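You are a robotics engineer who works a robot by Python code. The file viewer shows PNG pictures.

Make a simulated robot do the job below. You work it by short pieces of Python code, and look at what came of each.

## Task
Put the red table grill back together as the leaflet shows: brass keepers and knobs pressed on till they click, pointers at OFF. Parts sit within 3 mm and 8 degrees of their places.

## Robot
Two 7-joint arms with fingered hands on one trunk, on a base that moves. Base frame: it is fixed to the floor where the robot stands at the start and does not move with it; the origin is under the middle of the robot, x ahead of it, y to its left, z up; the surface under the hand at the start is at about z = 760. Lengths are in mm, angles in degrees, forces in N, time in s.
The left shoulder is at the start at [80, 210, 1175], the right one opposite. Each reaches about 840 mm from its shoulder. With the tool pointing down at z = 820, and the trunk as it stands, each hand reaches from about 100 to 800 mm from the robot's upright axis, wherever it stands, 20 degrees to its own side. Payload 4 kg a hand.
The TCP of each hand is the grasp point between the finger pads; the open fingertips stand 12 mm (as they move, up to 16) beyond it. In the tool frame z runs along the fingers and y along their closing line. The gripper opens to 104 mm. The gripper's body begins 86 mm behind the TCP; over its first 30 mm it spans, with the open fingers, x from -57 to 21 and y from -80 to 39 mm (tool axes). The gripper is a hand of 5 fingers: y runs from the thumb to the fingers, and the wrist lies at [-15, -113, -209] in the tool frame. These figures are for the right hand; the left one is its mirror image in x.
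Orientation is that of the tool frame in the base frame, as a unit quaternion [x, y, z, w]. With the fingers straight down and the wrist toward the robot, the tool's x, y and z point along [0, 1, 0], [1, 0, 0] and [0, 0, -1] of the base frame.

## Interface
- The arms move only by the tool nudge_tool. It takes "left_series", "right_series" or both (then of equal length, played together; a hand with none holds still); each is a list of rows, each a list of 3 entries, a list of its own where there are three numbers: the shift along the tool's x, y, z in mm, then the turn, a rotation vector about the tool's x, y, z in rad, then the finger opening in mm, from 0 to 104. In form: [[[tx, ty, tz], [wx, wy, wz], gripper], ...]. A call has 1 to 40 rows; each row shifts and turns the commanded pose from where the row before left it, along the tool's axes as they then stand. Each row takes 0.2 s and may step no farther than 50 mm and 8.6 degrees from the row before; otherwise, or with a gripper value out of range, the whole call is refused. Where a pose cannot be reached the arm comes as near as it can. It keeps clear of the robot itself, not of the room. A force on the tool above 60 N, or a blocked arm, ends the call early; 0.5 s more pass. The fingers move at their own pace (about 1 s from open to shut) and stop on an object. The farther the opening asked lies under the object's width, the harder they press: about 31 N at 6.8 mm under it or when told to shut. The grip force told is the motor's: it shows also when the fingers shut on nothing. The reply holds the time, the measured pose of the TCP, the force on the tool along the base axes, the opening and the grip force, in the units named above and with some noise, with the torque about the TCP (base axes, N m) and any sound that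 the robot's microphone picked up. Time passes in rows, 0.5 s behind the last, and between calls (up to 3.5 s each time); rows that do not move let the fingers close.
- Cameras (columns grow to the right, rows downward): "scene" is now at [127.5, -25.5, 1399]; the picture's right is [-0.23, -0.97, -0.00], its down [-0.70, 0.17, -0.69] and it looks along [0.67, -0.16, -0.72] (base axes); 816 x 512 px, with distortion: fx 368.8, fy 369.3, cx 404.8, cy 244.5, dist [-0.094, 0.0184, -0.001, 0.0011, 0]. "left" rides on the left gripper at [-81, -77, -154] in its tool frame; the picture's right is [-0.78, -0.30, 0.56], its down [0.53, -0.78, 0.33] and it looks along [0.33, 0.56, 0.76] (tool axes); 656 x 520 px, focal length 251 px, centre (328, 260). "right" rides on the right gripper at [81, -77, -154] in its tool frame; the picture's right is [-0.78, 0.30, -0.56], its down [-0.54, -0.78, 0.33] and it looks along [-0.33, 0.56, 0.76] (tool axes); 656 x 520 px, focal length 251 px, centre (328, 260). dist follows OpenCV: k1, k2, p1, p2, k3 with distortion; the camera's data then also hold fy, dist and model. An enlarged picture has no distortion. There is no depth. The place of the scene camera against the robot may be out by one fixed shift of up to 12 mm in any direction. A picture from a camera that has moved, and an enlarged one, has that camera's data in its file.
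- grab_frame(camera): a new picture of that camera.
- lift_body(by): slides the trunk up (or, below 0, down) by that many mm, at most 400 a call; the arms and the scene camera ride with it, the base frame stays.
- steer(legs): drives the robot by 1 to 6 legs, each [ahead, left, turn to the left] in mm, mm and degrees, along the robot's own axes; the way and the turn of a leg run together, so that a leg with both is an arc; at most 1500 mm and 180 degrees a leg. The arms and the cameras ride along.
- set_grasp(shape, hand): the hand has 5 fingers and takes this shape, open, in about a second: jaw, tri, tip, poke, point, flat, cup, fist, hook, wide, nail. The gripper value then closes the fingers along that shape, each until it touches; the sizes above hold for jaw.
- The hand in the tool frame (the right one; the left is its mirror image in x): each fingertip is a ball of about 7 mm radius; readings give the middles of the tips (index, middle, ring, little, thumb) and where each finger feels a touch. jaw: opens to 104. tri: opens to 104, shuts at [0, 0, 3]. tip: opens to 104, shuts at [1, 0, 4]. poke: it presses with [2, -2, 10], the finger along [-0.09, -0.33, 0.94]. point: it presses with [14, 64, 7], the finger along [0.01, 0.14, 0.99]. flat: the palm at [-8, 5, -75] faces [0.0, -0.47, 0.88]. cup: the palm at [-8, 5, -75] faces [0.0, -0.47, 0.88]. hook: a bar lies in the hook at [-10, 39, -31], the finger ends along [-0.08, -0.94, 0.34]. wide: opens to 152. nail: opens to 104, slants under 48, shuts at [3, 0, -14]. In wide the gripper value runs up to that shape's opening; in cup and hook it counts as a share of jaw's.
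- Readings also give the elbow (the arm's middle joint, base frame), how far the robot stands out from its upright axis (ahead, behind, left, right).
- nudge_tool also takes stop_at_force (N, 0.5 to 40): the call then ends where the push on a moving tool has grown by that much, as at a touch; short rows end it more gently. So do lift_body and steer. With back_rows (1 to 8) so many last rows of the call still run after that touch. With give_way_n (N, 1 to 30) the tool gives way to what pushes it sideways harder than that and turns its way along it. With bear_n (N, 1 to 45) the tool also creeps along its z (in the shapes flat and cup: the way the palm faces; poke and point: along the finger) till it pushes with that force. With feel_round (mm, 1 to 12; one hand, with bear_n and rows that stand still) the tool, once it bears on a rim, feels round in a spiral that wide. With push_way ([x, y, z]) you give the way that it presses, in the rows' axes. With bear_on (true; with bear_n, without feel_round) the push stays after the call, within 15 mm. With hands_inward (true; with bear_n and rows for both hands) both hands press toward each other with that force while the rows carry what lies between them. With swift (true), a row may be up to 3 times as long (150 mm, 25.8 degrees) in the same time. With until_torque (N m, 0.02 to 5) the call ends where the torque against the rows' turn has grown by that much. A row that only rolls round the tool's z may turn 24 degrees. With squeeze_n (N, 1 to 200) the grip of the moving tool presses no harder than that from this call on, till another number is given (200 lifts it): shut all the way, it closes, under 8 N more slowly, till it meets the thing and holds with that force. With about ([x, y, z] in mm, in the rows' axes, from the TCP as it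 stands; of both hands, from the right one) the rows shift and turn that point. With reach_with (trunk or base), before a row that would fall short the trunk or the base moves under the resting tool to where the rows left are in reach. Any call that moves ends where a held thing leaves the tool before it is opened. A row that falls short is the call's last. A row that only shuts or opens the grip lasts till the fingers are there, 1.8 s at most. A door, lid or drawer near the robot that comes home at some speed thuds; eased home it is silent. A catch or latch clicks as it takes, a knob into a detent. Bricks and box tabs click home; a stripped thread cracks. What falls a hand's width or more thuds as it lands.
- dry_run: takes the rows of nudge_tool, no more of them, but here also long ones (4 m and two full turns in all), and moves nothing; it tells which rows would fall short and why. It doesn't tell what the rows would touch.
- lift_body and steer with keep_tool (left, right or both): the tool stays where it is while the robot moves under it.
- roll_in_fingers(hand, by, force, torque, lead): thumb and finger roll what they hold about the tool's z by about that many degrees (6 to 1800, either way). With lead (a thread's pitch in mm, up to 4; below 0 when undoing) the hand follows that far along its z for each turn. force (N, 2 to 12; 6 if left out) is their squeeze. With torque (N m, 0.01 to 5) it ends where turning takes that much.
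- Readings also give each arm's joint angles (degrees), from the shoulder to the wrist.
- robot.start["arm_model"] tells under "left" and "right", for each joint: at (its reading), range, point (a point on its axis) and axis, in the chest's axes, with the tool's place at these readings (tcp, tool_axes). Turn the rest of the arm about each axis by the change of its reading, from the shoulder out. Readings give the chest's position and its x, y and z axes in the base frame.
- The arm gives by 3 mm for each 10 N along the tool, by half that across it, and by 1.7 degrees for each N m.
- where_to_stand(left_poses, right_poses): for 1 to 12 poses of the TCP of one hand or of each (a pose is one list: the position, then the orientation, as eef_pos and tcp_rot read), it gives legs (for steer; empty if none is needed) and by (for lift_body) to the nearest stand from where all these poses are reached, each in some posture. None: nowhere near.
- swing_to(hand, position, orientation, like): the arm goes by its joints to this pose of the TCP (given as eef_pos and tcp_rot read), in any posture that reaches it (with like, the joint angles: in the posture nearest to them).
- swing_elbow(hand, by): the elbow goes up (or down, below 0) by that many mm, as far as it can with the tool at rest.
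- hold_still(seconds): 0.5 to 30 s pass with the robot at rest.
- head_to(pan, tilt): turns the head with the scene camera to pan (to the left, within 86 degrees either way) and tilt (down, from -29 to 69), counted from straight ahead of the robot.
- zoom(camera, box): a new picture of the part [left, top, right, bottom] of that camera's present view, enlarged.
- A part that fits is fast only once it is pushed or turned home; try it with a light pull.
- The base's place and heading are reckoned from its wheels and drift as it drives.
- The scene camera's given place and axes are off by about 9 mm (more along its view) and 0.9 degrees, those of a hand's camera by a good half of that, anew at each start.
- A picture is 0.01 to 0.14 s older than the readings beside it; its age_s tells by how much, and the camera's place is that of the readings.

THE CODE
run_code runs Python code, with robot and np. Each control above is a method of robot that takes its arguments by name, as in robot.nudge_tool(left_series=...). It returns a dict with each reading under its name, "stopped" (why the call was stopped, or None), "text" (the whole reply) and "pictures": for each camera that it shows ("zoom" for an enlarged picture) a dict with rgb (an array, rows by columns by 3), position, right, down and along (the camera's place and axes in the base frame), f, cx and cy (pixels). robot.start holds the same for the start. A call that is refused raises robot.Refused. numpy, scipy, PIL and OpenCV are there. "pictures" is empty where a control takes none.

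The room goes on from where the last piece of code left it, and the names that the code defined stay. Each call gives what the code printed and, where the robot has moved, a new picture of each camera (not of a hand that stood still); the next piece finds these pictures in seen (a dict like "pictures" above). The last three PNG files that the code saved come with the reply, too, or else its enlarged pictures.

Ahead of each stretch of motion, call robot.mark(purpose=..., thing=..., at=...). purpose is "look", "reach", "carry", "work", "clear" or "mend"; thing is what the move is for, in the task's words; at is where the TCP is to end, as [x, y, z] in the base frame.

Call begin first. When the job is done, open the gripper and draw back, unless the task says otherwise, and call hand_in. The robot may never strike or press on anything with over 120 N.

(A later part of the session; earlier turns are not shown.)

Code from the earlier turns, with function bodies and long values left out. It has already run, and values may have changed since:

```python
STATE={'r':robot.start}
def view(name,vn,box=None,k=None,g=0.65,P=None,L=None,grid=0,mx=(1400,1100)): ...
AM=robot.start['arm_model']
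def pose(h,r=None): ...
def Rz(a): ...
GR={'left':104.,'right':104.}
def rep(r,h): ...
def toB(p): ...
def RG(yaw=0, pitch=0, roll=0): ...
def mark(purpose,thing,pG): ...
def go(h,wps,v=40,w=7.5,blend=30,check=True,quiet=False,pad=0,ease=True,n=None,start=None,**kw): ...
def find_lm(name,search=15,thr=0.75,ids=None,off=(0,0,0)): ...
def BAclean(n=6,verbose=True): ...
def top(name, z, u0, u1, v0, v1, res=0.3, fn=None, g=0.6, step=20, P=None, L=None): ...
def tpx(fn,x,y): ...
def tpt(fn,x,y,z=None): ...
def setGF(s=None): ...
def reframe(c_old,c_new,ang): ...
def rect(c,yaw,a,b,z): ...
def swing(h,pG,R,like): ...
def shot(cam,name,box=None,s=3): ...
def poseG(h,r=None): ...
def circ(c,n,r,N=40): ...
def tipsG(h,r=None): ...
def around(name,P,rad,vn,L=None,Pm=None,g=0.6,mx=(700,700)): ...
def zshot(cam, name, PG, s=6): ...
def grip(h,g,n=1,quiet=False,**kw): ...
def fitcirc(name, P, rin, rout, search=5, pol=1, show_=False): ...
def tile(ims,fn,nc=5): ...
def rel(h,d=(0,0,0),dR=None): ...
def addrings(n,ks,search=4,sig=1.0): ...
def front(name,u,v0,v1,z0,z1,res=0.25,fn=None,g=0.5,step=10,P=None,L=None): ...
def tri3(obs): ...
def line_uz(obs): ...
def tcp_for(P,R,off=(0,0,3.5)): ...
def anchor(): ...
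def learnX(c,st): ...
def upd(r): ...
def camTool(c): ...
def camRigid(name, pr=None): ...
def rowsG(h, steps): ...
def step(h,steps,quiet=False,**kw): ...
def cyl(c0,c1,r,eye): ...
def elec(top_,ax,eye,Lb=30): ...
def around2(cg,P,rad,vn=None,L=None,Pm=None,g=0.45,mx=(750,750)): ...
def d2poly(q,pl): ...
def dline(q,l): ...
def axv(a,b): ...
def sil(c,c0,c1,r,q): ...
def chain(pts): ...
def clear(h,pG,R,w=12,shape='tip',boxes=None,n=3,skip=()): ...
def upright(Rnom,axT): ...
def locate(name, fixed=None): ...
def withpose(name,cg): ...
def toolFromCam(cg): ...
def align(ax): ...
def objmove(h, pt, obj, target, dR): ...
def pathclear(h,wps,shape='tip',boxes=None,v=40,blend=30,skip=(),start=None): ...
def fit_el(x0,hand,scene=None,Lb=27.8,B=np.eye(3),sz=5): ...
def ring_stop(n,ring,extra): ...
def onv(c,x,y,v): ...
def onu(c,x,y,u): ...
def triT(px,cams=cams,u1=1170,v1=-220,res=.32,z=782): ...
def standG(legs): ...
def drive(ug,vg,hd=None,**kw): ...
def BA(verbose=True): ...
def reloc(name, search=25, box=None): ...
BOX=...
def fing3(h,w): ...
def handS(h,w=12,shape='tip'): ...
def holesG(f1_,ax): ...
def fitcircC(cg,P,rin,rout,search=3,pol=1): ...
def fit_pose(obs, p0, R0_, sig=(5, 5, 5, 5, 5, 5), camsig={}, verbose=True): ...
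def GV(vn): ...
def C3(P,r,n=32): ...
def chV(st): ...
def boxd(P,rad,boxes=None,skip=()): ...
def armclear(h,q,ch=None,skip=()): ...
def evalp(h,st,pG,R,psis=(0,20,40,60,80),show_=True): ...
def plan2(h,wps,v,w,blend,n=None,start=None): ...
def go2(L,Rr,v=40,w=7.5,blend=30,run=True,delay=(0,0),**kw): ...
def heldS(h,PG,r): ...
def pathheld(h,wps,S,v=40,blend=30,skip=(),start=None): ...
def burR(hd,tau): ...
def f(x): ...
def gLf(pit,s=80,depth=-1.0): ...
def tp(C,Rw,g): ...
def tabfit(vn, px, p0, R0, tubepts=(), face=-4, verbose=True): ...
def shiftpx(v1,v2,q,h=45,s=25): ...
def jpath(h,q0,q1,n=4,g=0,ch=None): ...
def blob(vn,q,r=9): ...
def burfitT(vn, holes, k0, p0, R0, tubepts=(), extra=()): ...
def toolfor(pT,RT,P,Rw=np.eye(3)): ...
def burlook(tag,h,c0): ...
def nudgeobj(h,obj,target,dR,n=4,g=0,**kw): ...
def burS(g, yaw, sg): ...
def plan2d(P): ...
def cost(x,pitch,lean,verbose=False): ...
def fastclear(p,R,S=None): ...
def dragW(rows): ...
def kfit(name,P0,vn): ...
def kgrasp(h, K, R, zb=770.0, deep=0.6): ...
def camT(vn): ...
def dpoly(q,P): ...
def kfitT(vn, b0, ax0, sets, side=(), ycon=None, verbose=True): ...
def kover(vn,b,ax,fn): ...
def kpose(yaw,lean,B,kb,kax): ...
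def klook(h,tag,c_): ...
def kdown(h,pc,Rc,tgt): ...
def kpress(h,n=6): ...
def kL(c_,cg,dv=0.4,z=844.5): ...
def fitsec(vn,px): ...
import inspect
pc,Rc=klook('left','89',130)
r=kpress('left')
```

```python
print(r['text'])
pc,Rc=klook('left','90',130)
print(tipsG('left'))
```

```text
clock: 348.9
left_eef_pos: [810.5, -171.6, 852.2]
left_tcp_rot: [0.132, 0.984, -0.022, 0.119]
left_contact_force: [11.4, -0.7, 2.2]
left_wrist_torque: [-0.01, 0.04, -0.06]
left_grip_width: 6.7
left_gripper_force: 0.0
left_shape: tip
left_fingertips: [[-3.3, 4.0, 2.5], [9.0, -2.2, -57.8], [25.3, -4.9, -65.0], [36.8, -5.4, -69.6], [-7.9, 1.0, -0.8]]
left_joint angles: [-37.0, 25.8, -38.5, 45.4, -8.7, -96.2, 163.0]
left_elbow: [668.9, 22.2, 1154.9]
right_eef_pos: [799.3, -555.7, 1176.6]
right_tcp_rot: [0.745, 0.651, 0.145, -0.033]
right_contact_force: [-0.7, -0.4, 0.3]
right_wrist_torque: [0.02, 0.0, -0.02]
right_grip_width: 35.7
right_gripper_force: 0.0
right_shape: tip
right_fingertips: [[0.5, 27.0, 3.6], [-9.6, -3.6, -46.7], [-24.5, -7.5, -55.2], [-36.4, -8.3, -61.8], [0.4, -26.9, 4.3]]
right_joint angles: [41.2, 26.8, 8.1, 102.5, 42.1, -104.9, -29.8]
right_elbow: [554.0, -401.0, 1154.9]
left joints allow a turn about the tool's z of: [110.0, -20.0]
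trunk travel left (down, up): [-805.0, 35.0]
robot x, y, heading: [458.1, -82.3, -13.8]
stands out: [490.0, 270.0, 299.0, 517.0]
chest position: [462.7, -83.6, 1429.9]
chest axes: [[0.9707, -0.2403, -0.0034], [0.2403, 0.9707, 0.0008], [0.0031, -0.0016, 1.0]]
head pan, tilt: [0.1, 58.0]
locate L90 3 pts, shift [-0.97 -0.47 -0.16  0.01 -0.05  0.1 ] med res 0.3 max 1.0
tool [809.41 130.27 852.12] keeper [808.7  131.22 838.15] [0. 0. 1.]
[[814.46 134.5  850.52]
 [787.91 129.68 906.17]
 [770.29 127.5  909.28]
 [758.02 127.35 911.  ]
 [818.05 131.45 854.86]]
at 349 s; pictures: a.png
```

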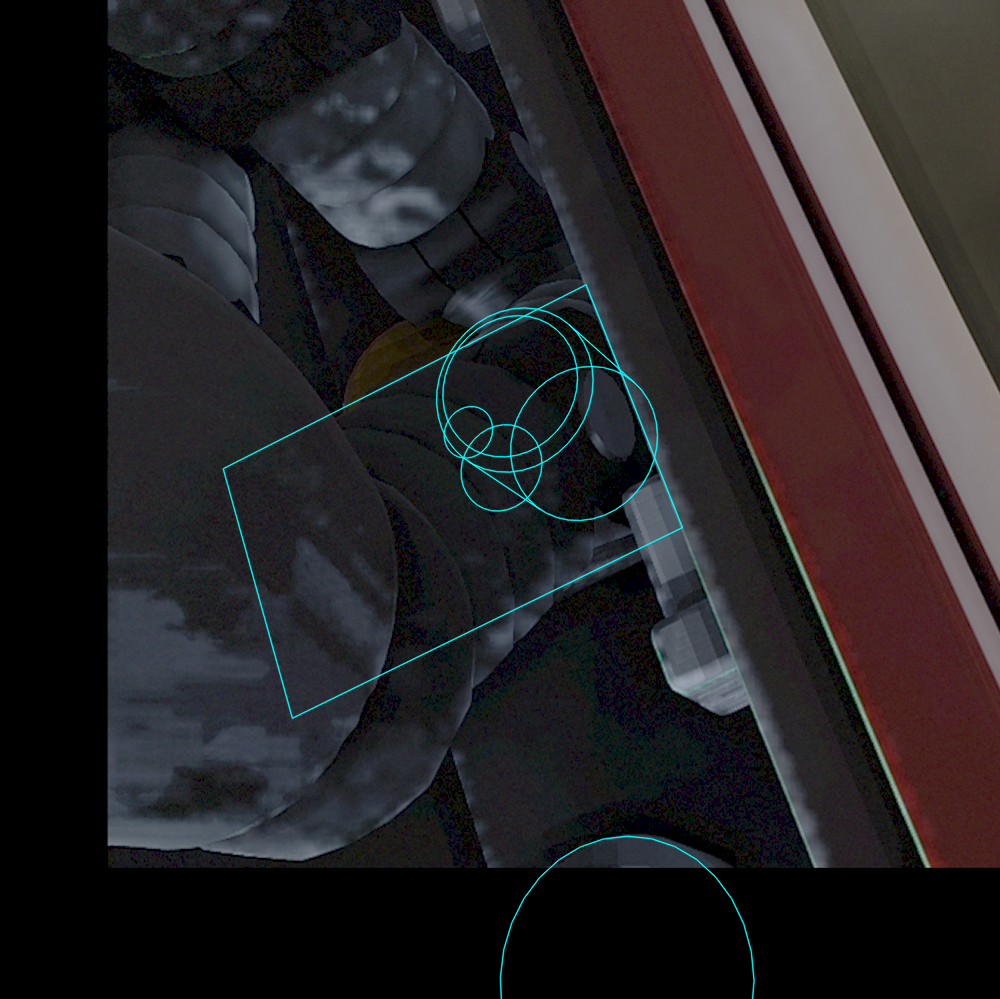

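```python
mark('mend','brass keeper',[803.6,131,879])
r=step('left',[((0,0,1.0),None,20),((0,0,0.5),None,20),((0,0,0.5),None,20),((0,0,5),None,20),((0,0,9),None,20),((0,0,8),None,20),((0,0,3),None,12),((0,0,0),None,0),((0,0,0),None,0)],squeeze_n=8)
pc,Rc=klook('left','91',130)
print(tipsG('left'))
```

```text
left t 351.9 stop: None | tcp [807.   129.55 877.2 ] F [-0.3, -0.5, -0.3] T [0.01, 0.04, 0.0] w 0.2 gf 7.9 elbow [ 627.24  293.7  1150.4 ] q [-34.8, 24.3, -38.6, 52.6, -10.1, -101.5, 160.7]
   extra {'left_mean force': [-0.42, -0.34, -0.2], 'right_mean force': [0.04, 0.24, -0.13], "left joints allow a turn about the tool's z of": [110.0, -20.0]}
locate L91 5 pts, shift [-2.38 -0.31  0.92  0.05 -0.14  0.22] med res 0.82 max 12.0
tool [804.17 129.59 878.39] keeper [803.4  130.59 864.42] [ 0. -0.  1.]
[[809.75 133.94 873.99]
 [786.42 126.47 922.67]
 [769.04 124.09 927.83]
 [756.1  123.18 932.2 ]
 [807.25 123.21 873.87]]
at 352 s; pictures: scene, left, a.png
```

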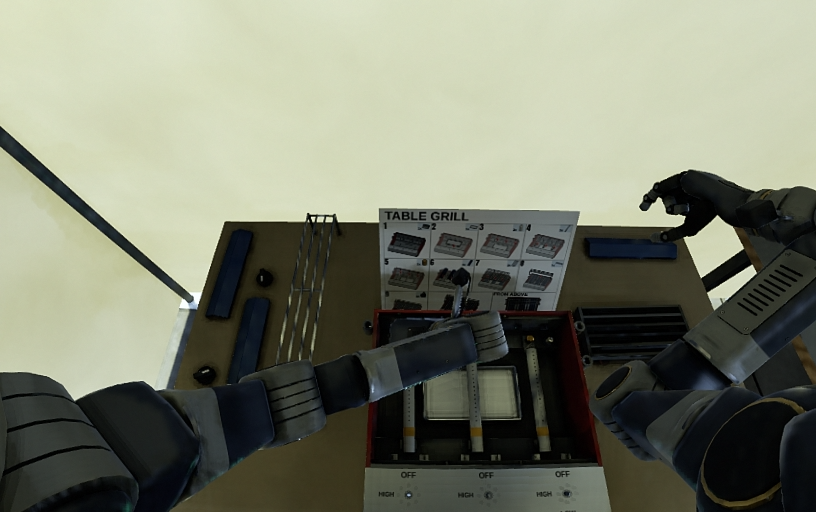

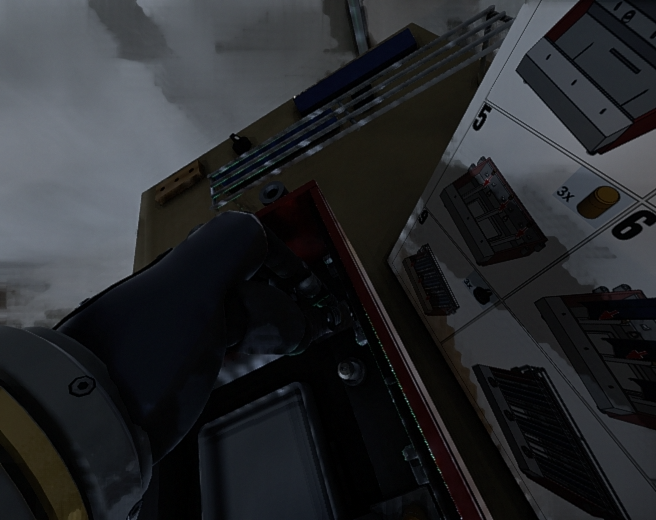

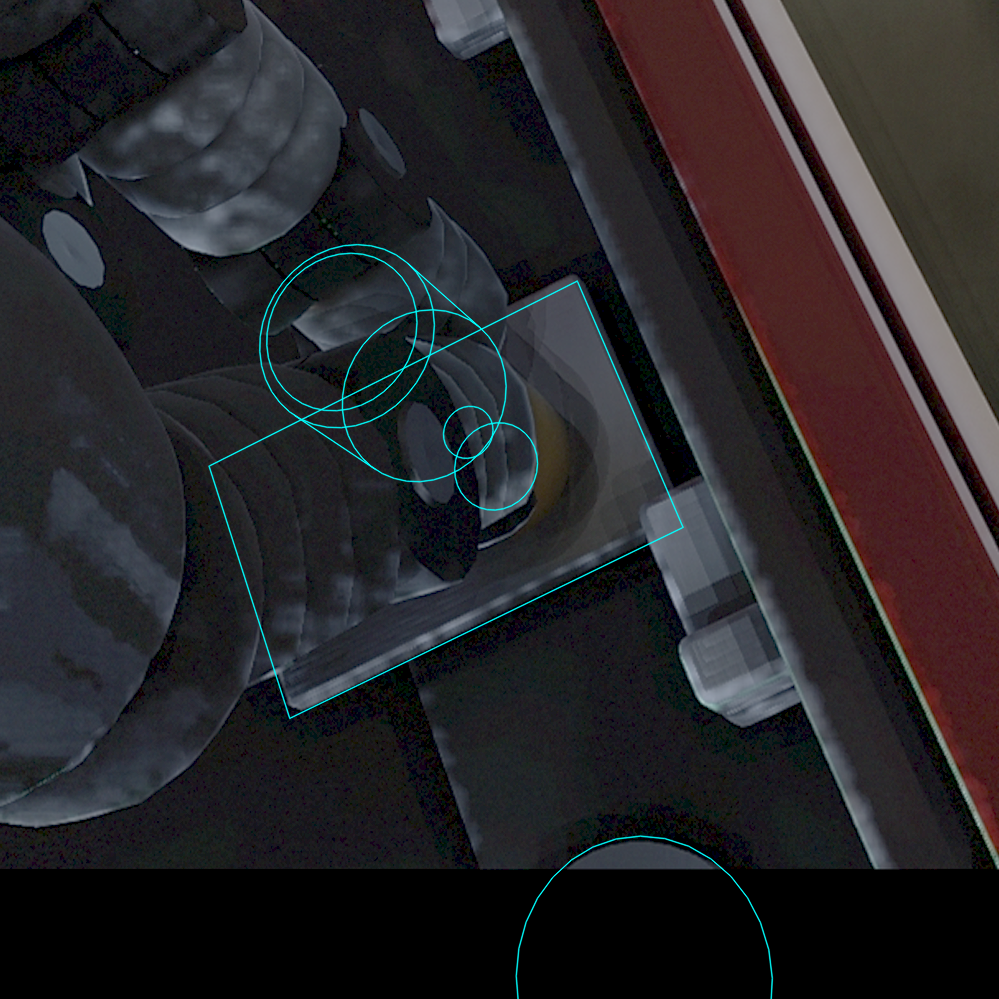

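```python
mark('work','brass keeper',[803,131,871])
r=step('left',[((-2.1,1.6,-1),None,0),((0,0,-2),None,0)]+[((0,0,-1.5),None,0)]*9,stop_at_force=20,squeeze_n=14)
print('HEARD',r.get('heard'));print(tipsG('left'))
```

```text
left t 354.7 stop: stopped in row 11 (left hand): the force on the tool changed by as much as was asked; the commanded pose now lies on the row's line, as far along as the tool got | tcp [804.95 131.21 872.  ] F [0.2, 1.5, 3.9] T [0.02, -0.02, 0.0] w 0.2 gf 13.9 elbow [ 622.63  293.18 1149.4 ] q [-35.4, 24.1, -38.4, 51.5, -10.3, -100.5, 161.5]
   extra {"left joints allow a turn about the tool's z of": [110.0, -20.0], 'heard': 'snap', 'stopped in row 11 (left hand)': "the force on the tool changed by as much as was asked; the commanded pose now lies on the row's line, as far along as the tool got"}
HEARD snap
[[807.7  135.6  868.79]
 [781.83 128.77 926.6 ]
 [765.23 128.55 929.93]
 [752.64 128.3  931.26]
 [802.56 127.63 867.97]]
at 355 s; pictures: scene, left
```

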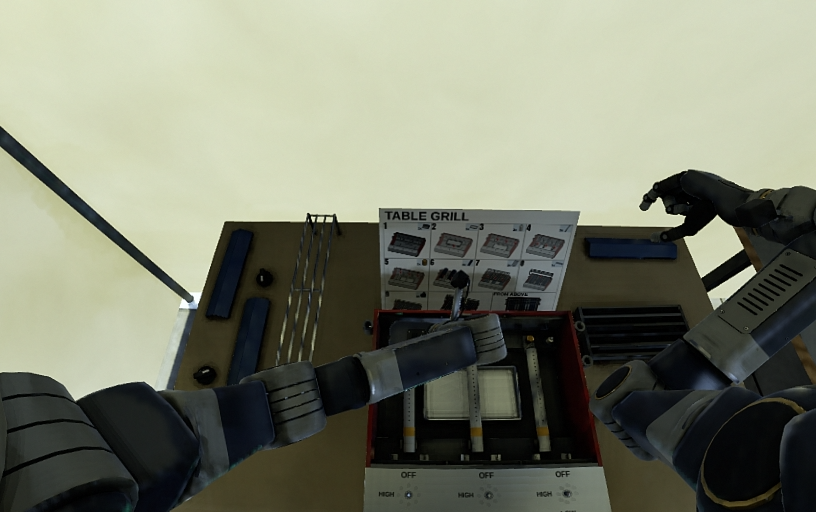

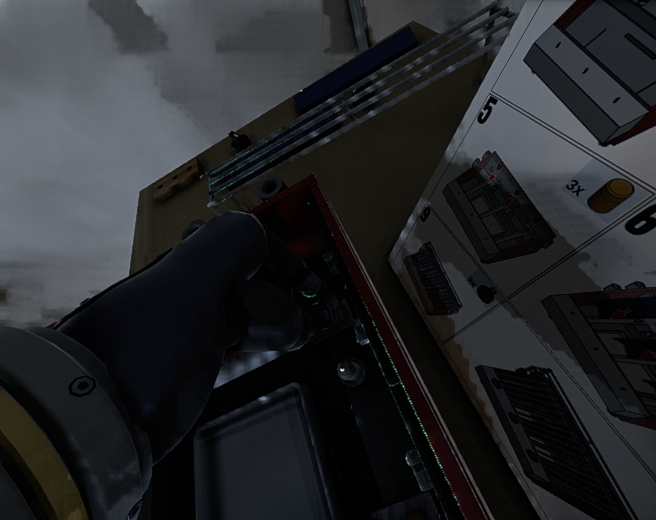

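```python
mark('work','brass keeper',[803.3,130.8,859])
r=step('left',[((0,0,3),None,12),((0.3,-0.3,0),None,20),((0,0,-5),None,20),((0,0,-7),None,20),((0,0,-4.5),None,20)],squeeze_n=12)
r=grip('left',0,squeeze_n=12)
print(r.get('left_touch'))
```

```text
left t 356.6 stop: None | tcp [803.28 132.14 857.  ] F [-0.1, -0.5, 0.0] T [0.0, -0.03, 0.04] w 21.5 gf 0.1 elbow [ 625.49  285.34 1150.7 ] q [-36.7, 24.6, -38.0, 47.7, -9.6, -97.6, 162.7]
   extra {"left joints allow a turn about the tool's z of": [110.0, -20.0]}
left t 357.9 stop: None | tcp [804.13 132.03 856.5 ] F [-0.8, 0.4, 0.6] T [-0.02, -0.01, -0.02] w 11.6 gf 12.2 elbow [ 625.49  285.34 1150.7 ] q [-36.7, 24.6, -38.0, 47.6, -9.6, -97.5, 162.7]
   extra {'left_mean force': [0.04, -0.02, 0.11], 'left_touch': [[-1.9, 5.7, 3.1], None, None, None, [-0.2, -6.5, 2.7]], 'right_mean force': [0.2, -0.1, 0.1], "left joints allow a turn about the tool's z of": [110.0, -20.0]}
   tips [[-2.4, 8.9, 3.6], [9.1, -3.9, -52.1], [24.1, -7.6, -59.4], [35.8, -7.3, -64.6], [0.2, -11.7, 0.9]]
[[-1.9, 5.7, 3.1], None, None, None, [-0.2, -6.5, 2.7]]
at 358 s; pictures: scene, left
```

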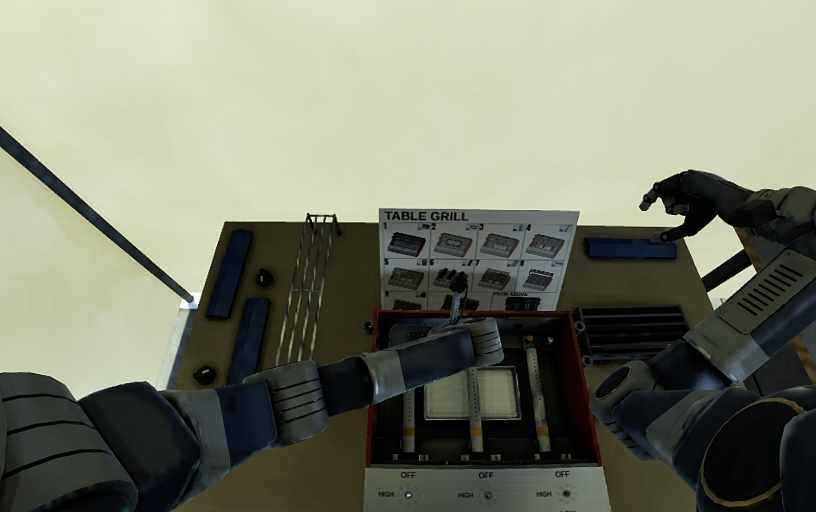

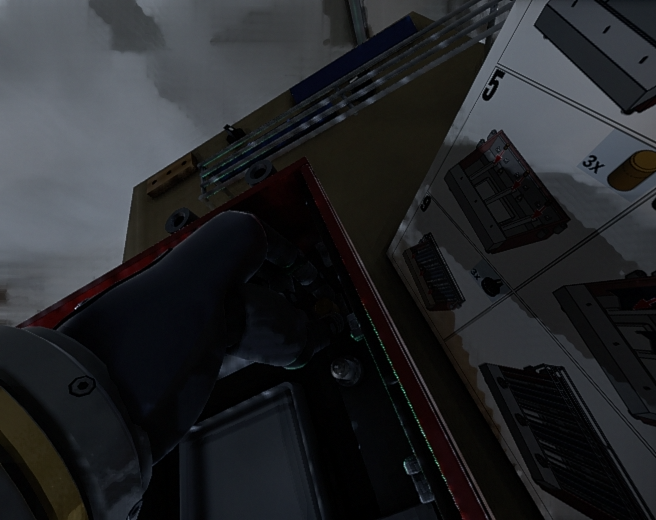

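```python
r=step('left',[((0,0,1.3),None,0)]*2+[((0,0,0),None,0)]*3)
print(r.get('heard'))
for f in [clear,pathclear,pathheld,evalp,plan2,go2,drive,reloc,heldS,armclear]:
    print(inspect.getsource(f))
print(BOX)
```

```text
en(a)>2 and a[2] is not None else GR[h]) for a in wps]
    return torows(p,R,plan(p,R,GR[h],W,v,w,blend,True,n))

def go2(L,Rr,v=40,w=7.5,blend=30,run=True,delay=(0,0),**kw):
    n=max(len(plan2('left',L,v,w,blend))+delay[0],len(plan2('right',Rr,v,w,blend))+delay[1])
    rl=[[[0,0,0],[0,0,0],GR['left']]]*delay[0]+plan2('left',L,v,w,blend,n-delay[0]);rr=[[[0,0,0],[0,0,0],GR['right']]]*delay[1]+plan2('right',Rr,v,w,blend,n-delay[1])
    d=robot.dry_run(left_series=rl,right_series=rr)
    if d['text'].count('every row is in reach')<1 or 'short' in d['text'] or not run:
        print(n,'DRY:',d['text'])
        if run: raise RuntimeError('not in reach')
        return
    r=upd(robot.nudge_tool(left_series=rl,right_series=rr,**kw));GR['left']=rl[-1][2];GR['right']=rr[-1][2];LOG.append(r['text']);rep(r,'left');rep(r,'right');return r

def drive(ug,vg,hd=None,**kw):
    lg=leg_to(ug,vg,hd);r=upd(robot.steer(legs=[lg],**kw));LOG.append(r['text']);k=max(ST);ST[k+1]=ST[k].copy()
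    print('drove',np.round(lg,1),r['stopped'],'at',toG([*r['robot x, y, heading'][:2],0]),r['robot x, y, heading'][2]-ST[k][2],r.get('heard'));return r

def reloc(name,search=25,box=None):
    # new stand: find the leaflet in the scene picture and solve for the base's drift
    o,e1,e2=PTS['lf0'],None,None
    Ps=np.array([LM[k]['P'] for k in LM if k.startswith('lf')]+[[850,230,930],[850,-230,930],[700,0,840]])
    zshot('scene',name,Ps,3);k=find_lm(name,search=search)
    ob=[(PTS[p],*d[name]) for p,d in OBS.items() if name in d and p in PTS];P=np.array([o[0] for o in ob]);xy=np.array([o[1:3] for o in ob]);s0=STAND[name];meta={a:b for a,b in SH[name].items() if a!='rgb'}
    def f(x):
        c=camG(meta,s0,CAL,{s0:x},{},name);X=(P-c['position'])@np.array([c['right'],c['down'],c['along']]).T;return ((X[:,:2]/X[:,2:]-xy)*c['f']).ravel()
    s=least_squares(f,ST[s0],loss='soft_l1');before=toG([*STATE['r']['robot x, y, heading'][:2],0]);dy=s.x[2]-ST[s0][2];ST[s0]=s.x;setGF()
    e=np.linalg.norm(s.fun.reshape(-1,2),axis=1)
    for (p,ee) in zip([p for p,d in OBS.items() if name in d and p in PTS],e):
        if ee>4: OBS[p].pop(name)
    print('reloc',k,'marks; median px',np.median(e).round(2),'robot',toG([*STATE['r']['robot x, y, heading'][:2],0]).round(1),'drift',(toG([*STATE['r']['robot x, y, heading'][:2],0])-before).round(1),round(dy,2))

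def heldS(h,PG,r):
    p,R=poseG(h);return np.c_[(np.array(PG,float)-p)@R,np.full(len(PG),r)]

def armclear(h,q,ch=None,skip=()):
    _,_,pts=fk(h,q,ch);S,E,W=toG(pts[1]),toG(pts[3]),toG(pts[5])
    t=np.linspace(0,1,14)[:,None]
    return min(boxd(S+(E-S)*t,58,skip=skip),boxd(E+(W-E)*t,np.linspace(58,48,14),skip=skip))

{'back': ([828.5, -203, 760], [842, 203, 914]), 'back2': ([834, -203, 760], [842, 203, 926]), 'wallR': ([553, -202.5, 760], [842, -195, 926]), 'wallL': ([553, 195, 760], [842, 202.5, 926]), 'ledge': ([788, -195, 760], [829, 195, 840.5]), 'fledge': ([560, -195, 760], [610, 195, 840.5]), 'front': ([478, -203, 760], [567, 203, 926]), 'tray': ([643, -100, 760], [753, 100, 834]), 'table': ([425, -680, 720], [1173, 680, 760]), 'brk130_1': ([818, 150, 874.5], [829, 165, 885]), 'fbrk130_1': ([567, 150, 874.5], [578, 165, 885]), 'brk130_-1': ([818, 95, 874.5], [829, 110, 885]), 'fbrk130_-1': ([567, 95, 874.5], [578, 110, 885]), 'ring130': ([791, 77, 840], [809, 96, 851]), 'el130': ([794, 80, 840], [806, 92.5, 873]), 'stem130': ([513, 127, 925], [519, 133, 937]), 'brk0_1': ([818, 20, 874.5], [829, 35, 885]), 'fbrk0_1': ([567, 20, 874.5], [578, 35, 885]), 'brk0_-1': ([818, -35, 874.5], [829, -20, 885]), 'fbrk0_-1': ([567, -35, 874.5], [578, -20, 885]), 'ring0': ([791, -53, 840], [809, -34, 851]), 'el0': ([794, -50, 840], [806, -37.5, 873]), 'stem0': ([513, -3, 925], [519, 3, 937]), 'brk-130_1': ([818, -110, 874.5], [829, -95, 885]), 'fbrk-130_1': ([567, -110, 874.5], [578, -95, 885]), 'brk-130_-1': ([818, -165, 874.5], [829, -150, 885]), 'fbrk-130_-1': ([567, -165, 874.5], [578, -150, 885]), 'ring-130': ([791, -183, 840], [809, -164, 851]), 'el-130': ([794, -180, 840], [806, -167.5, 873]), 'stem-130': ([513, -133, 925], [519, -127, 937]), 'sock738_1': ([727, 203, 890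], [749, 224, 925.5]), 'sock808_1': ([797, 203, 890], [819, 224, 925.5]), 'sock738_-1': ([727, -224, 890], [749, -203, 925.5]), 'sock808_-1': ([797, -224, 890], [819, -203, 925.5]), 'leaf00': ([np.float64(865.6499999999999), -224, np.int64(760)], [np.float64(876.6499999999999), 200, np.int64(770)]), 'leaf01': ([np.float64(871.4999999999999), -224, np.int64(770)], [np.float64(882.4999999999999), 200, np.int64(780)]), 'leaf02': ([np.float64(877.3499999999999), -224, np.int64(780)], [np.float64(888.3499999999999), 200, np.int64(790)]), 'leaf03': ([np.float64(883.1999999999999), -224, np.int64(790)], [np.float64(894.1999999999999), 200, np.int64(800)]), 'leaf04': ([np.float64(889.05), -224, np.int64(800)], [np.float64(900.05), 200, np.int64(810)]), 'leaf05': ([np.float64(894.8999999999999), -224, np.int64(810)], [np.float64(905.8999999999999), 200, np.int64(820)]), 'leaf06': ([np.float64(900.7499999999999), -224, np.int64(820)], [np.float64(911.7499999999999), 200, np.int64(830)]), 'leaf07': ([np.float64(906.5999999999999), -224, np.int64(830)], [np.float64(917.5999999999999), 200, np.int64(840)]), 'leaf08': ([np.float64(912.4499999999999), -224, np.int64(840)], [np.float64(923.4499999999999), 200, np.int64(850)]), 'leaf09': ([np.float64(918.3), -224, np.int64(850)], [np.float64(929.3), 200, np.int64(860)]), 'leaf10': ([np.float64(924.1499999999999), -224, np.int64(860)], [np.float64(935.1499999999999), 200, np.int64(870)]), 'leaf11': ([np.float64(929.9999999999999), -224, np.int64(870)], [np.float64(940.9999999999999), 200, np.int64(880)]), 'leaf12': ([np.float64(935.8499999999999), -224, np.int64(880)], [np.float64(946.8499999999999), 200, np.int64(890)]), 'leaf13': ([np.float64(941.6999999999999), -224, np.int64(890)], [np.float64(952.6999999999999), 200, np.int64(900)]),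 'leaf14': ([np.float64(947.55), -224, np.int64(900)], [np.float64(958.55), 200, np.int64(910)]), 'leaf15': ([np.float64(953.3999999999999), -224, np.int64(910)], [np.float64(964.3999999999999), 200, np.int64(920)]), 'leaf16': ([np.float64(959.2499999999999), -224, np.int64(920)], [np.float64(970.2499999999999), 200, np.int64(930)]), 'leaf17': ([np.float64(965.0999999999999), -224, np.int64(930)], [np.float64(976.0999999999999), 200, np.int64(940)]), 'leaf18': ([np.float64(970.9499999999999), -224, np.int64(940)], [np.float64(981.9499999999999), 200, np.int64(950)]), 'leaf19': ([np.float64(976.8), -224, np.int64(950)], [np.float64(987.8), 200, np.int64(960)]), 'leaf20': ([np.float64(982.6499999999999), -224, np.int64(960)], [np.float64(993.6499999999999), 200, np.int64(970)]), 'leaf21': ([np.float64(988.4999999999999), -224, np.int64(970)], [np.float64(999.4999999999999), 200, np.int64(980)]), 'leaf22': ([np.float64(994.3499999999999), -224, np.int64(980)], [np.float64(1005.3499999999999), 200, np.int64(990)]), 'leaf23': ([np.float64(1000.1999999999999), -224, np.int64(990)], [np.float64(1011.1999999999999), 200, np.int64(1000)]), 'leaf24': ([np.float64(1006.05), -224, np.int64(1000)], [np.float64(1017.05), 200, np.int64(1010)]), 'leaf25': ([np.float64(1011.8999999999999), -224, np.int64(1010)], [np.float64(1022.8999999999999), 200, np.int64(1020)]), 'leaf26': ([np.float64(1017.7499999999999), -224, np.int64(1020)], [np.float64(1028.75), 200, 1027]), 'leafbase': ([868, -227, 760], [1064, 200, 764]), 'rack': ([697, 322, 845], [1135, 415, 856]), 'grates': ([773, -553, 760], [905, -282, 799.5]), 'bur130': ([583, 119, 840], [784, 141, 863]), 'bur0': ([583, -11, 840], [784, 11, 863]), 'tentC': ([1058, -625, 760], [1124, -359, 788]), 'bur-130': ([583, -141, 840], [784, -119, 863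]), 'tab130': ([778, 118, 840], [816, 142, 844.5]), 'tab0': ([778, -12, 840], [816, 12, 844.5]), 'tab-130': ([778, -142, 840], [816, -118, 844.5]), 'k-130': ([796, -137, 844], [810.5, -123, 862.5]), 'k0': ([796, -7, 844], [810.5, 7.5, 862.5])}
at 359 s; pictures: scene
```

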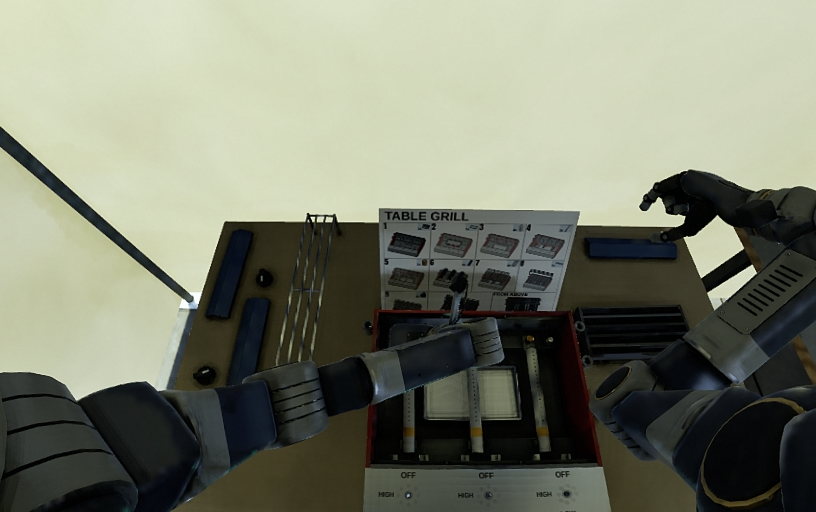

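```python
print(AM['left']['range'])
BOX['k130']=([796,123,844],[810.5,137.5,862.5])
for cz in (1300,1320):
  st=(446.8,133.2,0,cz)
  for nm,p,R in [('A+90',(999,612,771),RG(89,0,0)),('B-90',(794,517.3,771),RG(-90,0,0)),('s130 -90',(698,130,889),RG(-90,0,0)),('s130 -90 hi',(698,130,980),RG(-90,0,0)),('s0 -90',(698,0,889),RG(-90,0,0)),('s0 -90 hi',(698,0,980),RG(-90,0,0))]:
    print(cz,nm);evalp('left',st,p,R,(20,50,80))
```

```text
[[-107.0, 107.0], [-66.0, 124.0], [-147.0, 147.0], [2.0, 147.0], [-164.0, 164.0], [-115.0, 115.0], [-172.0, 172.0]]
1300 A+90
   psi 20 q [ 24.  45. -24.  24. -22. -63.  92.] err 0.0 margin 22(j4) arm (101.9, 'rack') E [ 704.  435. 1076.]
   psi 50 q [ 31.  49. -58.  24.   4. -64.  99.] err 0.0 margin 22(j4) arm (101.9, 'rack') E [ 706.  472. 1096.]
   psi 80 q [ 33.  55. -88.  24.  30. -63. 105.] err 0.0 margin 22(j4) arm (101.9, 'rack') E [ 720.  496. 1128.]
1300 B-90
   psi 20 q [  66.   27.  -36.   55.   46. -100. -126.] err 0.0 margin 15(j6) arm (137.6, 'rack') E [ 565.  461. 1025.]
   psi 50 q [  80.   38.  -75.   55.   73.  -88. -119.] err 0.0 margin 27(j6) arm (172.3, 'table') E [ 538.  528. 1061.]
   psi 80 q [  80.   52. -102.   55.  100.  -75. -118.] err 0.0 margin 27(j1) arm (172.2, 'table') E [ 546.  585. 1119.]
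1300 s130 -90
   psi 20 q [-92. -19.  51. 114.  41. -75. -45.] err 0.0 margin 15(j1) arm (124.2, 'sock738_1') E [ 513.  454. 1020.]
   psi 50 q [  59.   40. -120.  114.   49.  -57.  -26.] err 0.0 margin 27(j3) arm (126.4, 'sock738_1') E [ 613.  526. 1076.]
   psi 80 q [  42.   61. -125.  114.   51.  -37.   -4.] err 0.0 margin 22(j3) arm (126.4, 'sock738_1') E [ 715.  536. 1166.]
1300 s130 -90 hi
   psi 20 q [ 57.  18. -95. 125.  44. -92. -33.] err 0.0 margin 22(j4) arm (152.7, 'rack') E [ 559.  434. 1015.]
   psi 50 q [  49.   44. -102.  125.   56.  -72.  -16.] err 0.0 margin 22(j4) arm (199.5, 'rack') E [ 648.  519. 1087.]
   psi 80 q [  40.   70. -111.  125.   62.  -49.   -0.] err 0.1 margin 22(j4) arm (216.8, 'sock738_1') E [ 729.  543. 1202.]
1300 s0 -90
   psi 20 q [ 11.  17. -74.  99.  32. -69. -25.] err 0.0 margin 46(j6) arm (83.4, 'wallL') E [ 603.  379. 1012.]
   psi 50 q [ 14.  40. -97.  99.  42. -55.  -4.] err 0.0 margin 48(j4) arm (110.7, 'sock738_1') E [ 707.  413. 1071.]
   psi 80 q [   7.   62. -112.   99.   47.  -39.   18.] err 0.0 margin 35(j3) arm (136.8, 'wallL') E [ 788.  397. 1164.]
1300 s0 -90 hi
   psi 20 q [ -6.  23. -54. 108.  34. -86. -17.] err 0.0 margin 29(j6) arm (106.0, 'wallL') E [ 634.  349. 1020.]
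   psi 50 q [  8.  46. -84. 108.  48. -70.   1.] err 0.0 margin 39(j4) arm (158.6, 'sock738_1') E [ 735.  397. 1091.]
   psi 80 q [   7.   70. -102.  108.   57.  -50.   18.] err 0.0 margin 39(j4) arm (216.4, 'wallL') E [ 804.  400. 1203.]
1320 A+90
   psi 20 q [ 22.  48. -22.  15. -24. -58.  96.] err 0.1 margin 13(j4) arm (101.9, 'rack') E [ 717.  431. 1106.]
   psi 50 q [ 26.  50. -55.  15.   3. -59. 100.] err 0.1 margin 13(j4) arm (101.9, 'rack') E [ 719.  457. 1120.]
   psi 80 q [ 27.  54. -85.  15.  31. -58. 104.] err 0.1 margin 13(j4) arm (101.9, 'rack') E [ 730.  474. 1142.]
1320 B-90
   psi 20 q [  64.   27.  -35.   50.   45.  -97. -129.] err 0.0 margin 18(j6) arm (147.6, 'rack') E [ 570.  461. 1046.]
   psi 50 q [  77.   38.  -74.   50.   72.  -86. -122.] err 0.0 margin 29(j6) arm (172.3, 'table') E [ 546.  524. 1079.]
   psi 80 q [  78.   50. -102.   50.  100.  -74. -122.] err 0.0 margin 29(j1) arm (172.2, 'table') E [ 554.  577. 1131.]
1320 s130 -90
   psi 20 q [-89. -19.  47. 111.  41. -71. -48.] err 0.0 margin 18(j1) arm (125.8, 'sock738_1') E [ 508.  455. 1040.]
   psi 50 q [  60.   39. -123.  111.   49.  -54.  -28.] err 0.0 margin 24(j3) arm (126.4, 'sock738_1') E [ 608.  525. 1094.]
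   psi 80 q [  42.   60. -128.  111.   49.  -35.   -5.] err 0.0 margin 19(j3) arm (126.4, 'sock738_1') E [ 712.  533. 1178.]
1320 s130 -90 hi
   psi 20 q [  66.   18. -105.  123.   43.  -88.  -36.] err 0.0 margin 24(j4) arm (177.8, 'rack') E [ 546.  440. 1035.]
   psi 50 q [  52.   43. -107.  123.   54.  -68.  -19.] err 0.0 margin 24(j4) arm (209.8, 'sock738_1') E [ 638.  522. 1105.]
   psi 80 q [  41.   68. -115.  123.   59.  -46.   -1.] err 0.1 margin 24(j4) arm (216.8, 'sock738_1') E [ 725.  543. 1214.]
1320 s0 -90
   psi 20 q [ 14.  16. -77.  96.  32. -66. -26.] err 0.0 margin 49(j6) arm (92.8, 'wallL') E [ 598.  383. 1031.]
   psi 50 q [ 15.  38. -99.  96.  41. -52.  -6.] err 0.0 margin 48(j3) arm (117.7, 'sock738_1') E [ 702.  414. 1087.]
   psi 80 q [   7.   60. -114.   96.   45.  -37.   18.] err 0.0 margin 33(j3) arm (138.6, 'wallL') E [ 784.  395. 1176.]
1320 s0 -90 hi
   psi 20 q [ -3.  22. -59. 107.  33. -82. -19.] err 0.0 margin 33(j6) arm (120.7, 'wallL') E [ 626.  358. 1037.]
   psi 50 q [ 10.  45. -88. 107.  46. -66.   0.] err 0.0 margin 40(j4) arm (168.6, 'sock738_1') E [ 728.  402. 1106.]
   psi 80 q [   7.   68. -104.  107.   54.  -48.   18.] err 0.0 margin 40(j4) arm (219.2, 'wallL') E [ 801.  400. 1214.]
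at 359 s; pictures: none, as the robot has not moved
```

```python
p,R=poseG('left');Rb=pose('left')[1]
wps=[([796,133,905],Rb,20),([785,160,1010],RG(88,0,-8),25),([900,420,1030],RG(89,0,0),40),([992,606,972],RG(89,0,0),60)]
print(pathclear('left',wps,'tip',skip=('k130','tab130'),start=(toB(p+[-3,0,22]),Rb)))
print(robot.dry_run(left_series=plan2('left',wps,40,7.5,40))['text'])
```

```text
((11.0, 'brk130_1', [-1.0, 15.0, -4.0]), [799.0, 131.0, 884.0])
every row is in reach
left fingertips at the last pose, as now bent (base frame): [[1105.0, 257.0, 970.0], [1092.0, 248.0, 1032.0], [1075.0, 249.0, 1039.0], [1063.0, 251.0, 1044.0], [1097.0, 236.0, 972.0]]
at 359 s; pictures: scene
```

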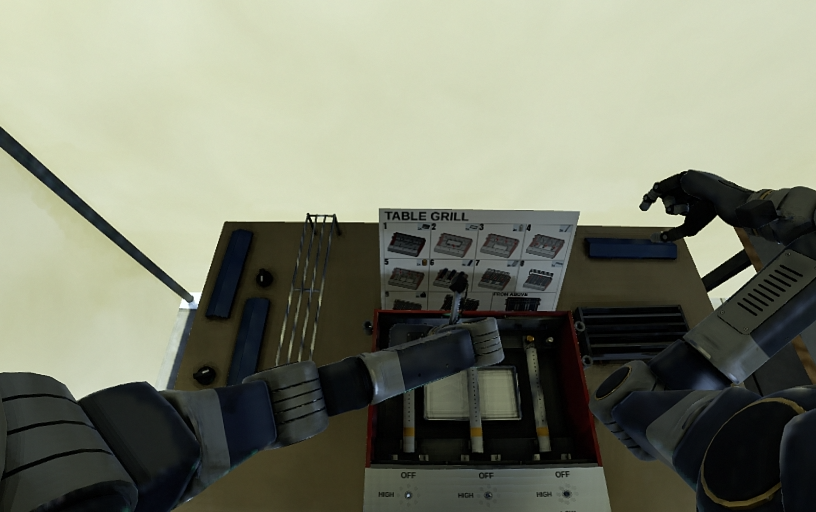

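```python
mark('clear','brass keeper',[800,131,880])
r=step('left',[((0,0,-1.5),None,20),((0,0,0),None,20),((-0.5,0,4),None,20),((-1,0,9),None,20),((-1.5,0,10),None,20)])
mark('reach','heat tent',[999,612,771])
r=go('left',wps,v=40,blend=40,squeeze_n=12)
r=upd(robot.set_grasp(shape='tri',hand='left'));GR['left']=104;print(r['left_fingertips'],r['left_grip_width'])
print(STATE['r']['chest position'])
r=upd(robot.lift_body(by=float(1302-STATE['r']['chest position'][2])));rep(r,'left');rep(r,'right');print(r['chest position'],r['stopped'])
```

```text
left t 360.5 stop: None | tcp [799.26 132.59 881.4 ] F [0.3, 1.3, 1.0] T [-0.03, 0.02, 0.02] w 18.9 gf 0.1 elbow [ 618.35  294.7  1148.1 ] q [-34.8, 22.9, -38.1, 54.9, -11.3, -102.7, 160.7]
   extra {"left joints allow a turn about the tool's z of": [120.0, -20.0]}
left t 365.7 stop: None | tcp [994.37 604.99 971.4 ] F [0.5, 0.3, -0.3] T [-0.03, 0.01, -0.01] w 59.5 gf 0.0 elbow [ 726.15  324.07 1206.2 ] q [-0.7, 44.0, 46.5, 47.5, -64.5, -64.6, 67.3]
   extra {"left joints allow a turn about the tool's z of": [140.0, -30.0]}
[[-8.9, 58.3, 3.2], [9.4, 55.2, 4.4], [25.3, -7.3, -54.6], [36.0, -8.8, -61.9], [-0.1, -59.7, 1.3]] 94.7
[462.0, -82.9, 1431.4]
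left t 369.1 stop: None | tcp [992.96 606.09 842.7 ] F [-0.2, 0.6, -0.2] T [0.02, -0.04, 0.0] w 96.0 gf 0.1 elbow [ 728.77  323.07 1074.9 ] q [-1.4, 44.4, 48.1, 47.7, -65.6, -64.3, 67.0]
right t 369.1 stop: None | tcp [ 889.63 -244.85 1048.4 ] F [-0.2, -0.1, 0.2] T [0.0, 0.01, 0.03] w 35.7 gf 0.0 elbow [ 618.   -152.29 1023.7 ] q [41.4, 27.1, 8.0, 102.2, 42.2, -104.9, -29.8]
[461.4, -82.8, 1300.1] None
at 369 s; pictures: scene, right, left
```

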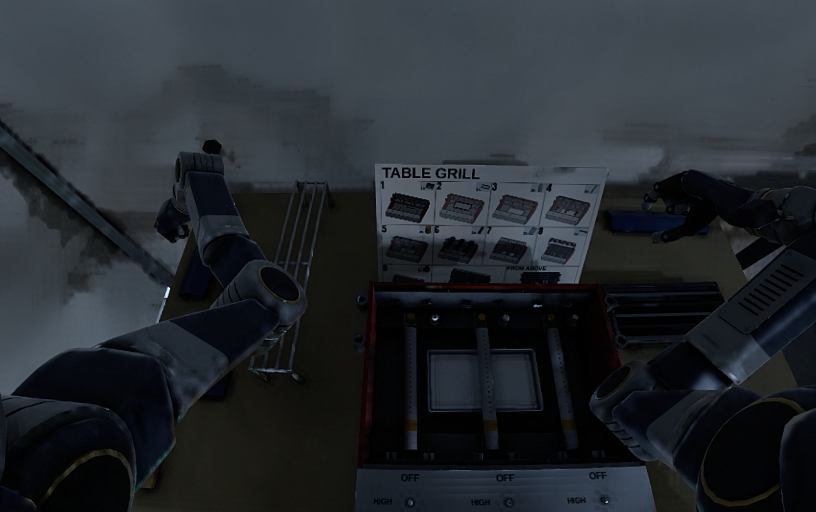

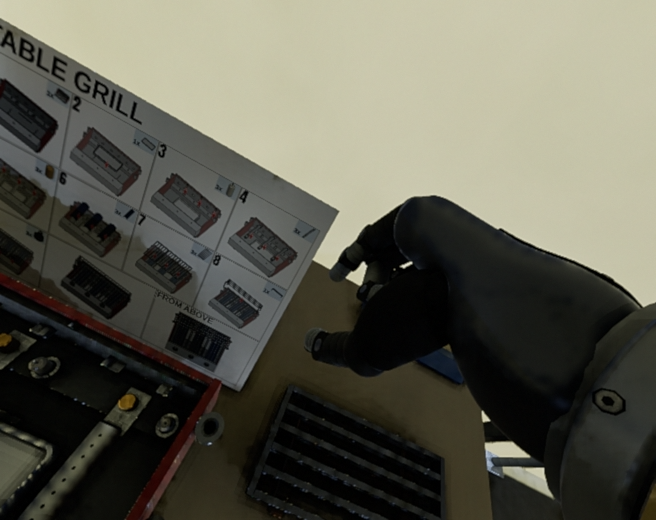

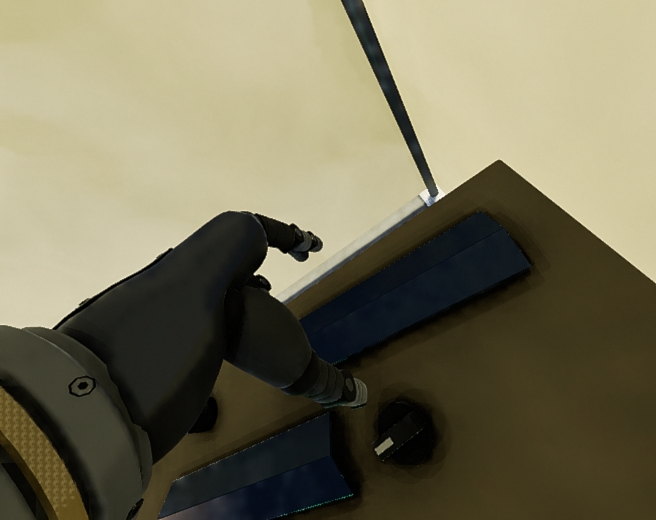

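```python
TW,TL,TLIP,TH=29.75,128.0,9.3,26.7
def tentL(c,R,W=None,Lh=None,lip=None,H=None):
    W=W or TW;Lh=Lh or TL;lip=lip or TLIP;H=H or TH
    sec=lambda x:[[x,-W,0],[x,-W,lip],[x,0,H],[x,W,lip],[x,W,0]]
    Ls=[sec(Lh),sec(-Lh)]+[[[-Lh,y,z],[Lh,y,z]] for y,z in[(-W,0),(-W,lip),(0,H),(W,lip)]]
    return [np.array(c)+np.array(l,float)@R.T for l in Ls]
shot('left','L92',[160,140,600,520],3);cg=camRigid('L92')
tA=(np.array([999.2,612.2,760]),Rz(-1.3));tB=(np.array([793.9,517.3,760]),Rz(-0.13))
view(cg,'a',g=0.45,L=tentL(*tA)+tentL(*tB),mx=(1320,1140))
shot('left','L92z',[440,190,560,310],6);cz=withpose('L92z',cg);view(cz,'b',g=0.45,L=tentL(*tA),mx=(1100,1100));view(cz,'c',g=0.45,mx=(1100,1100));
```

```text
at 379 s; pictures: a.png, b.png, c.png
```

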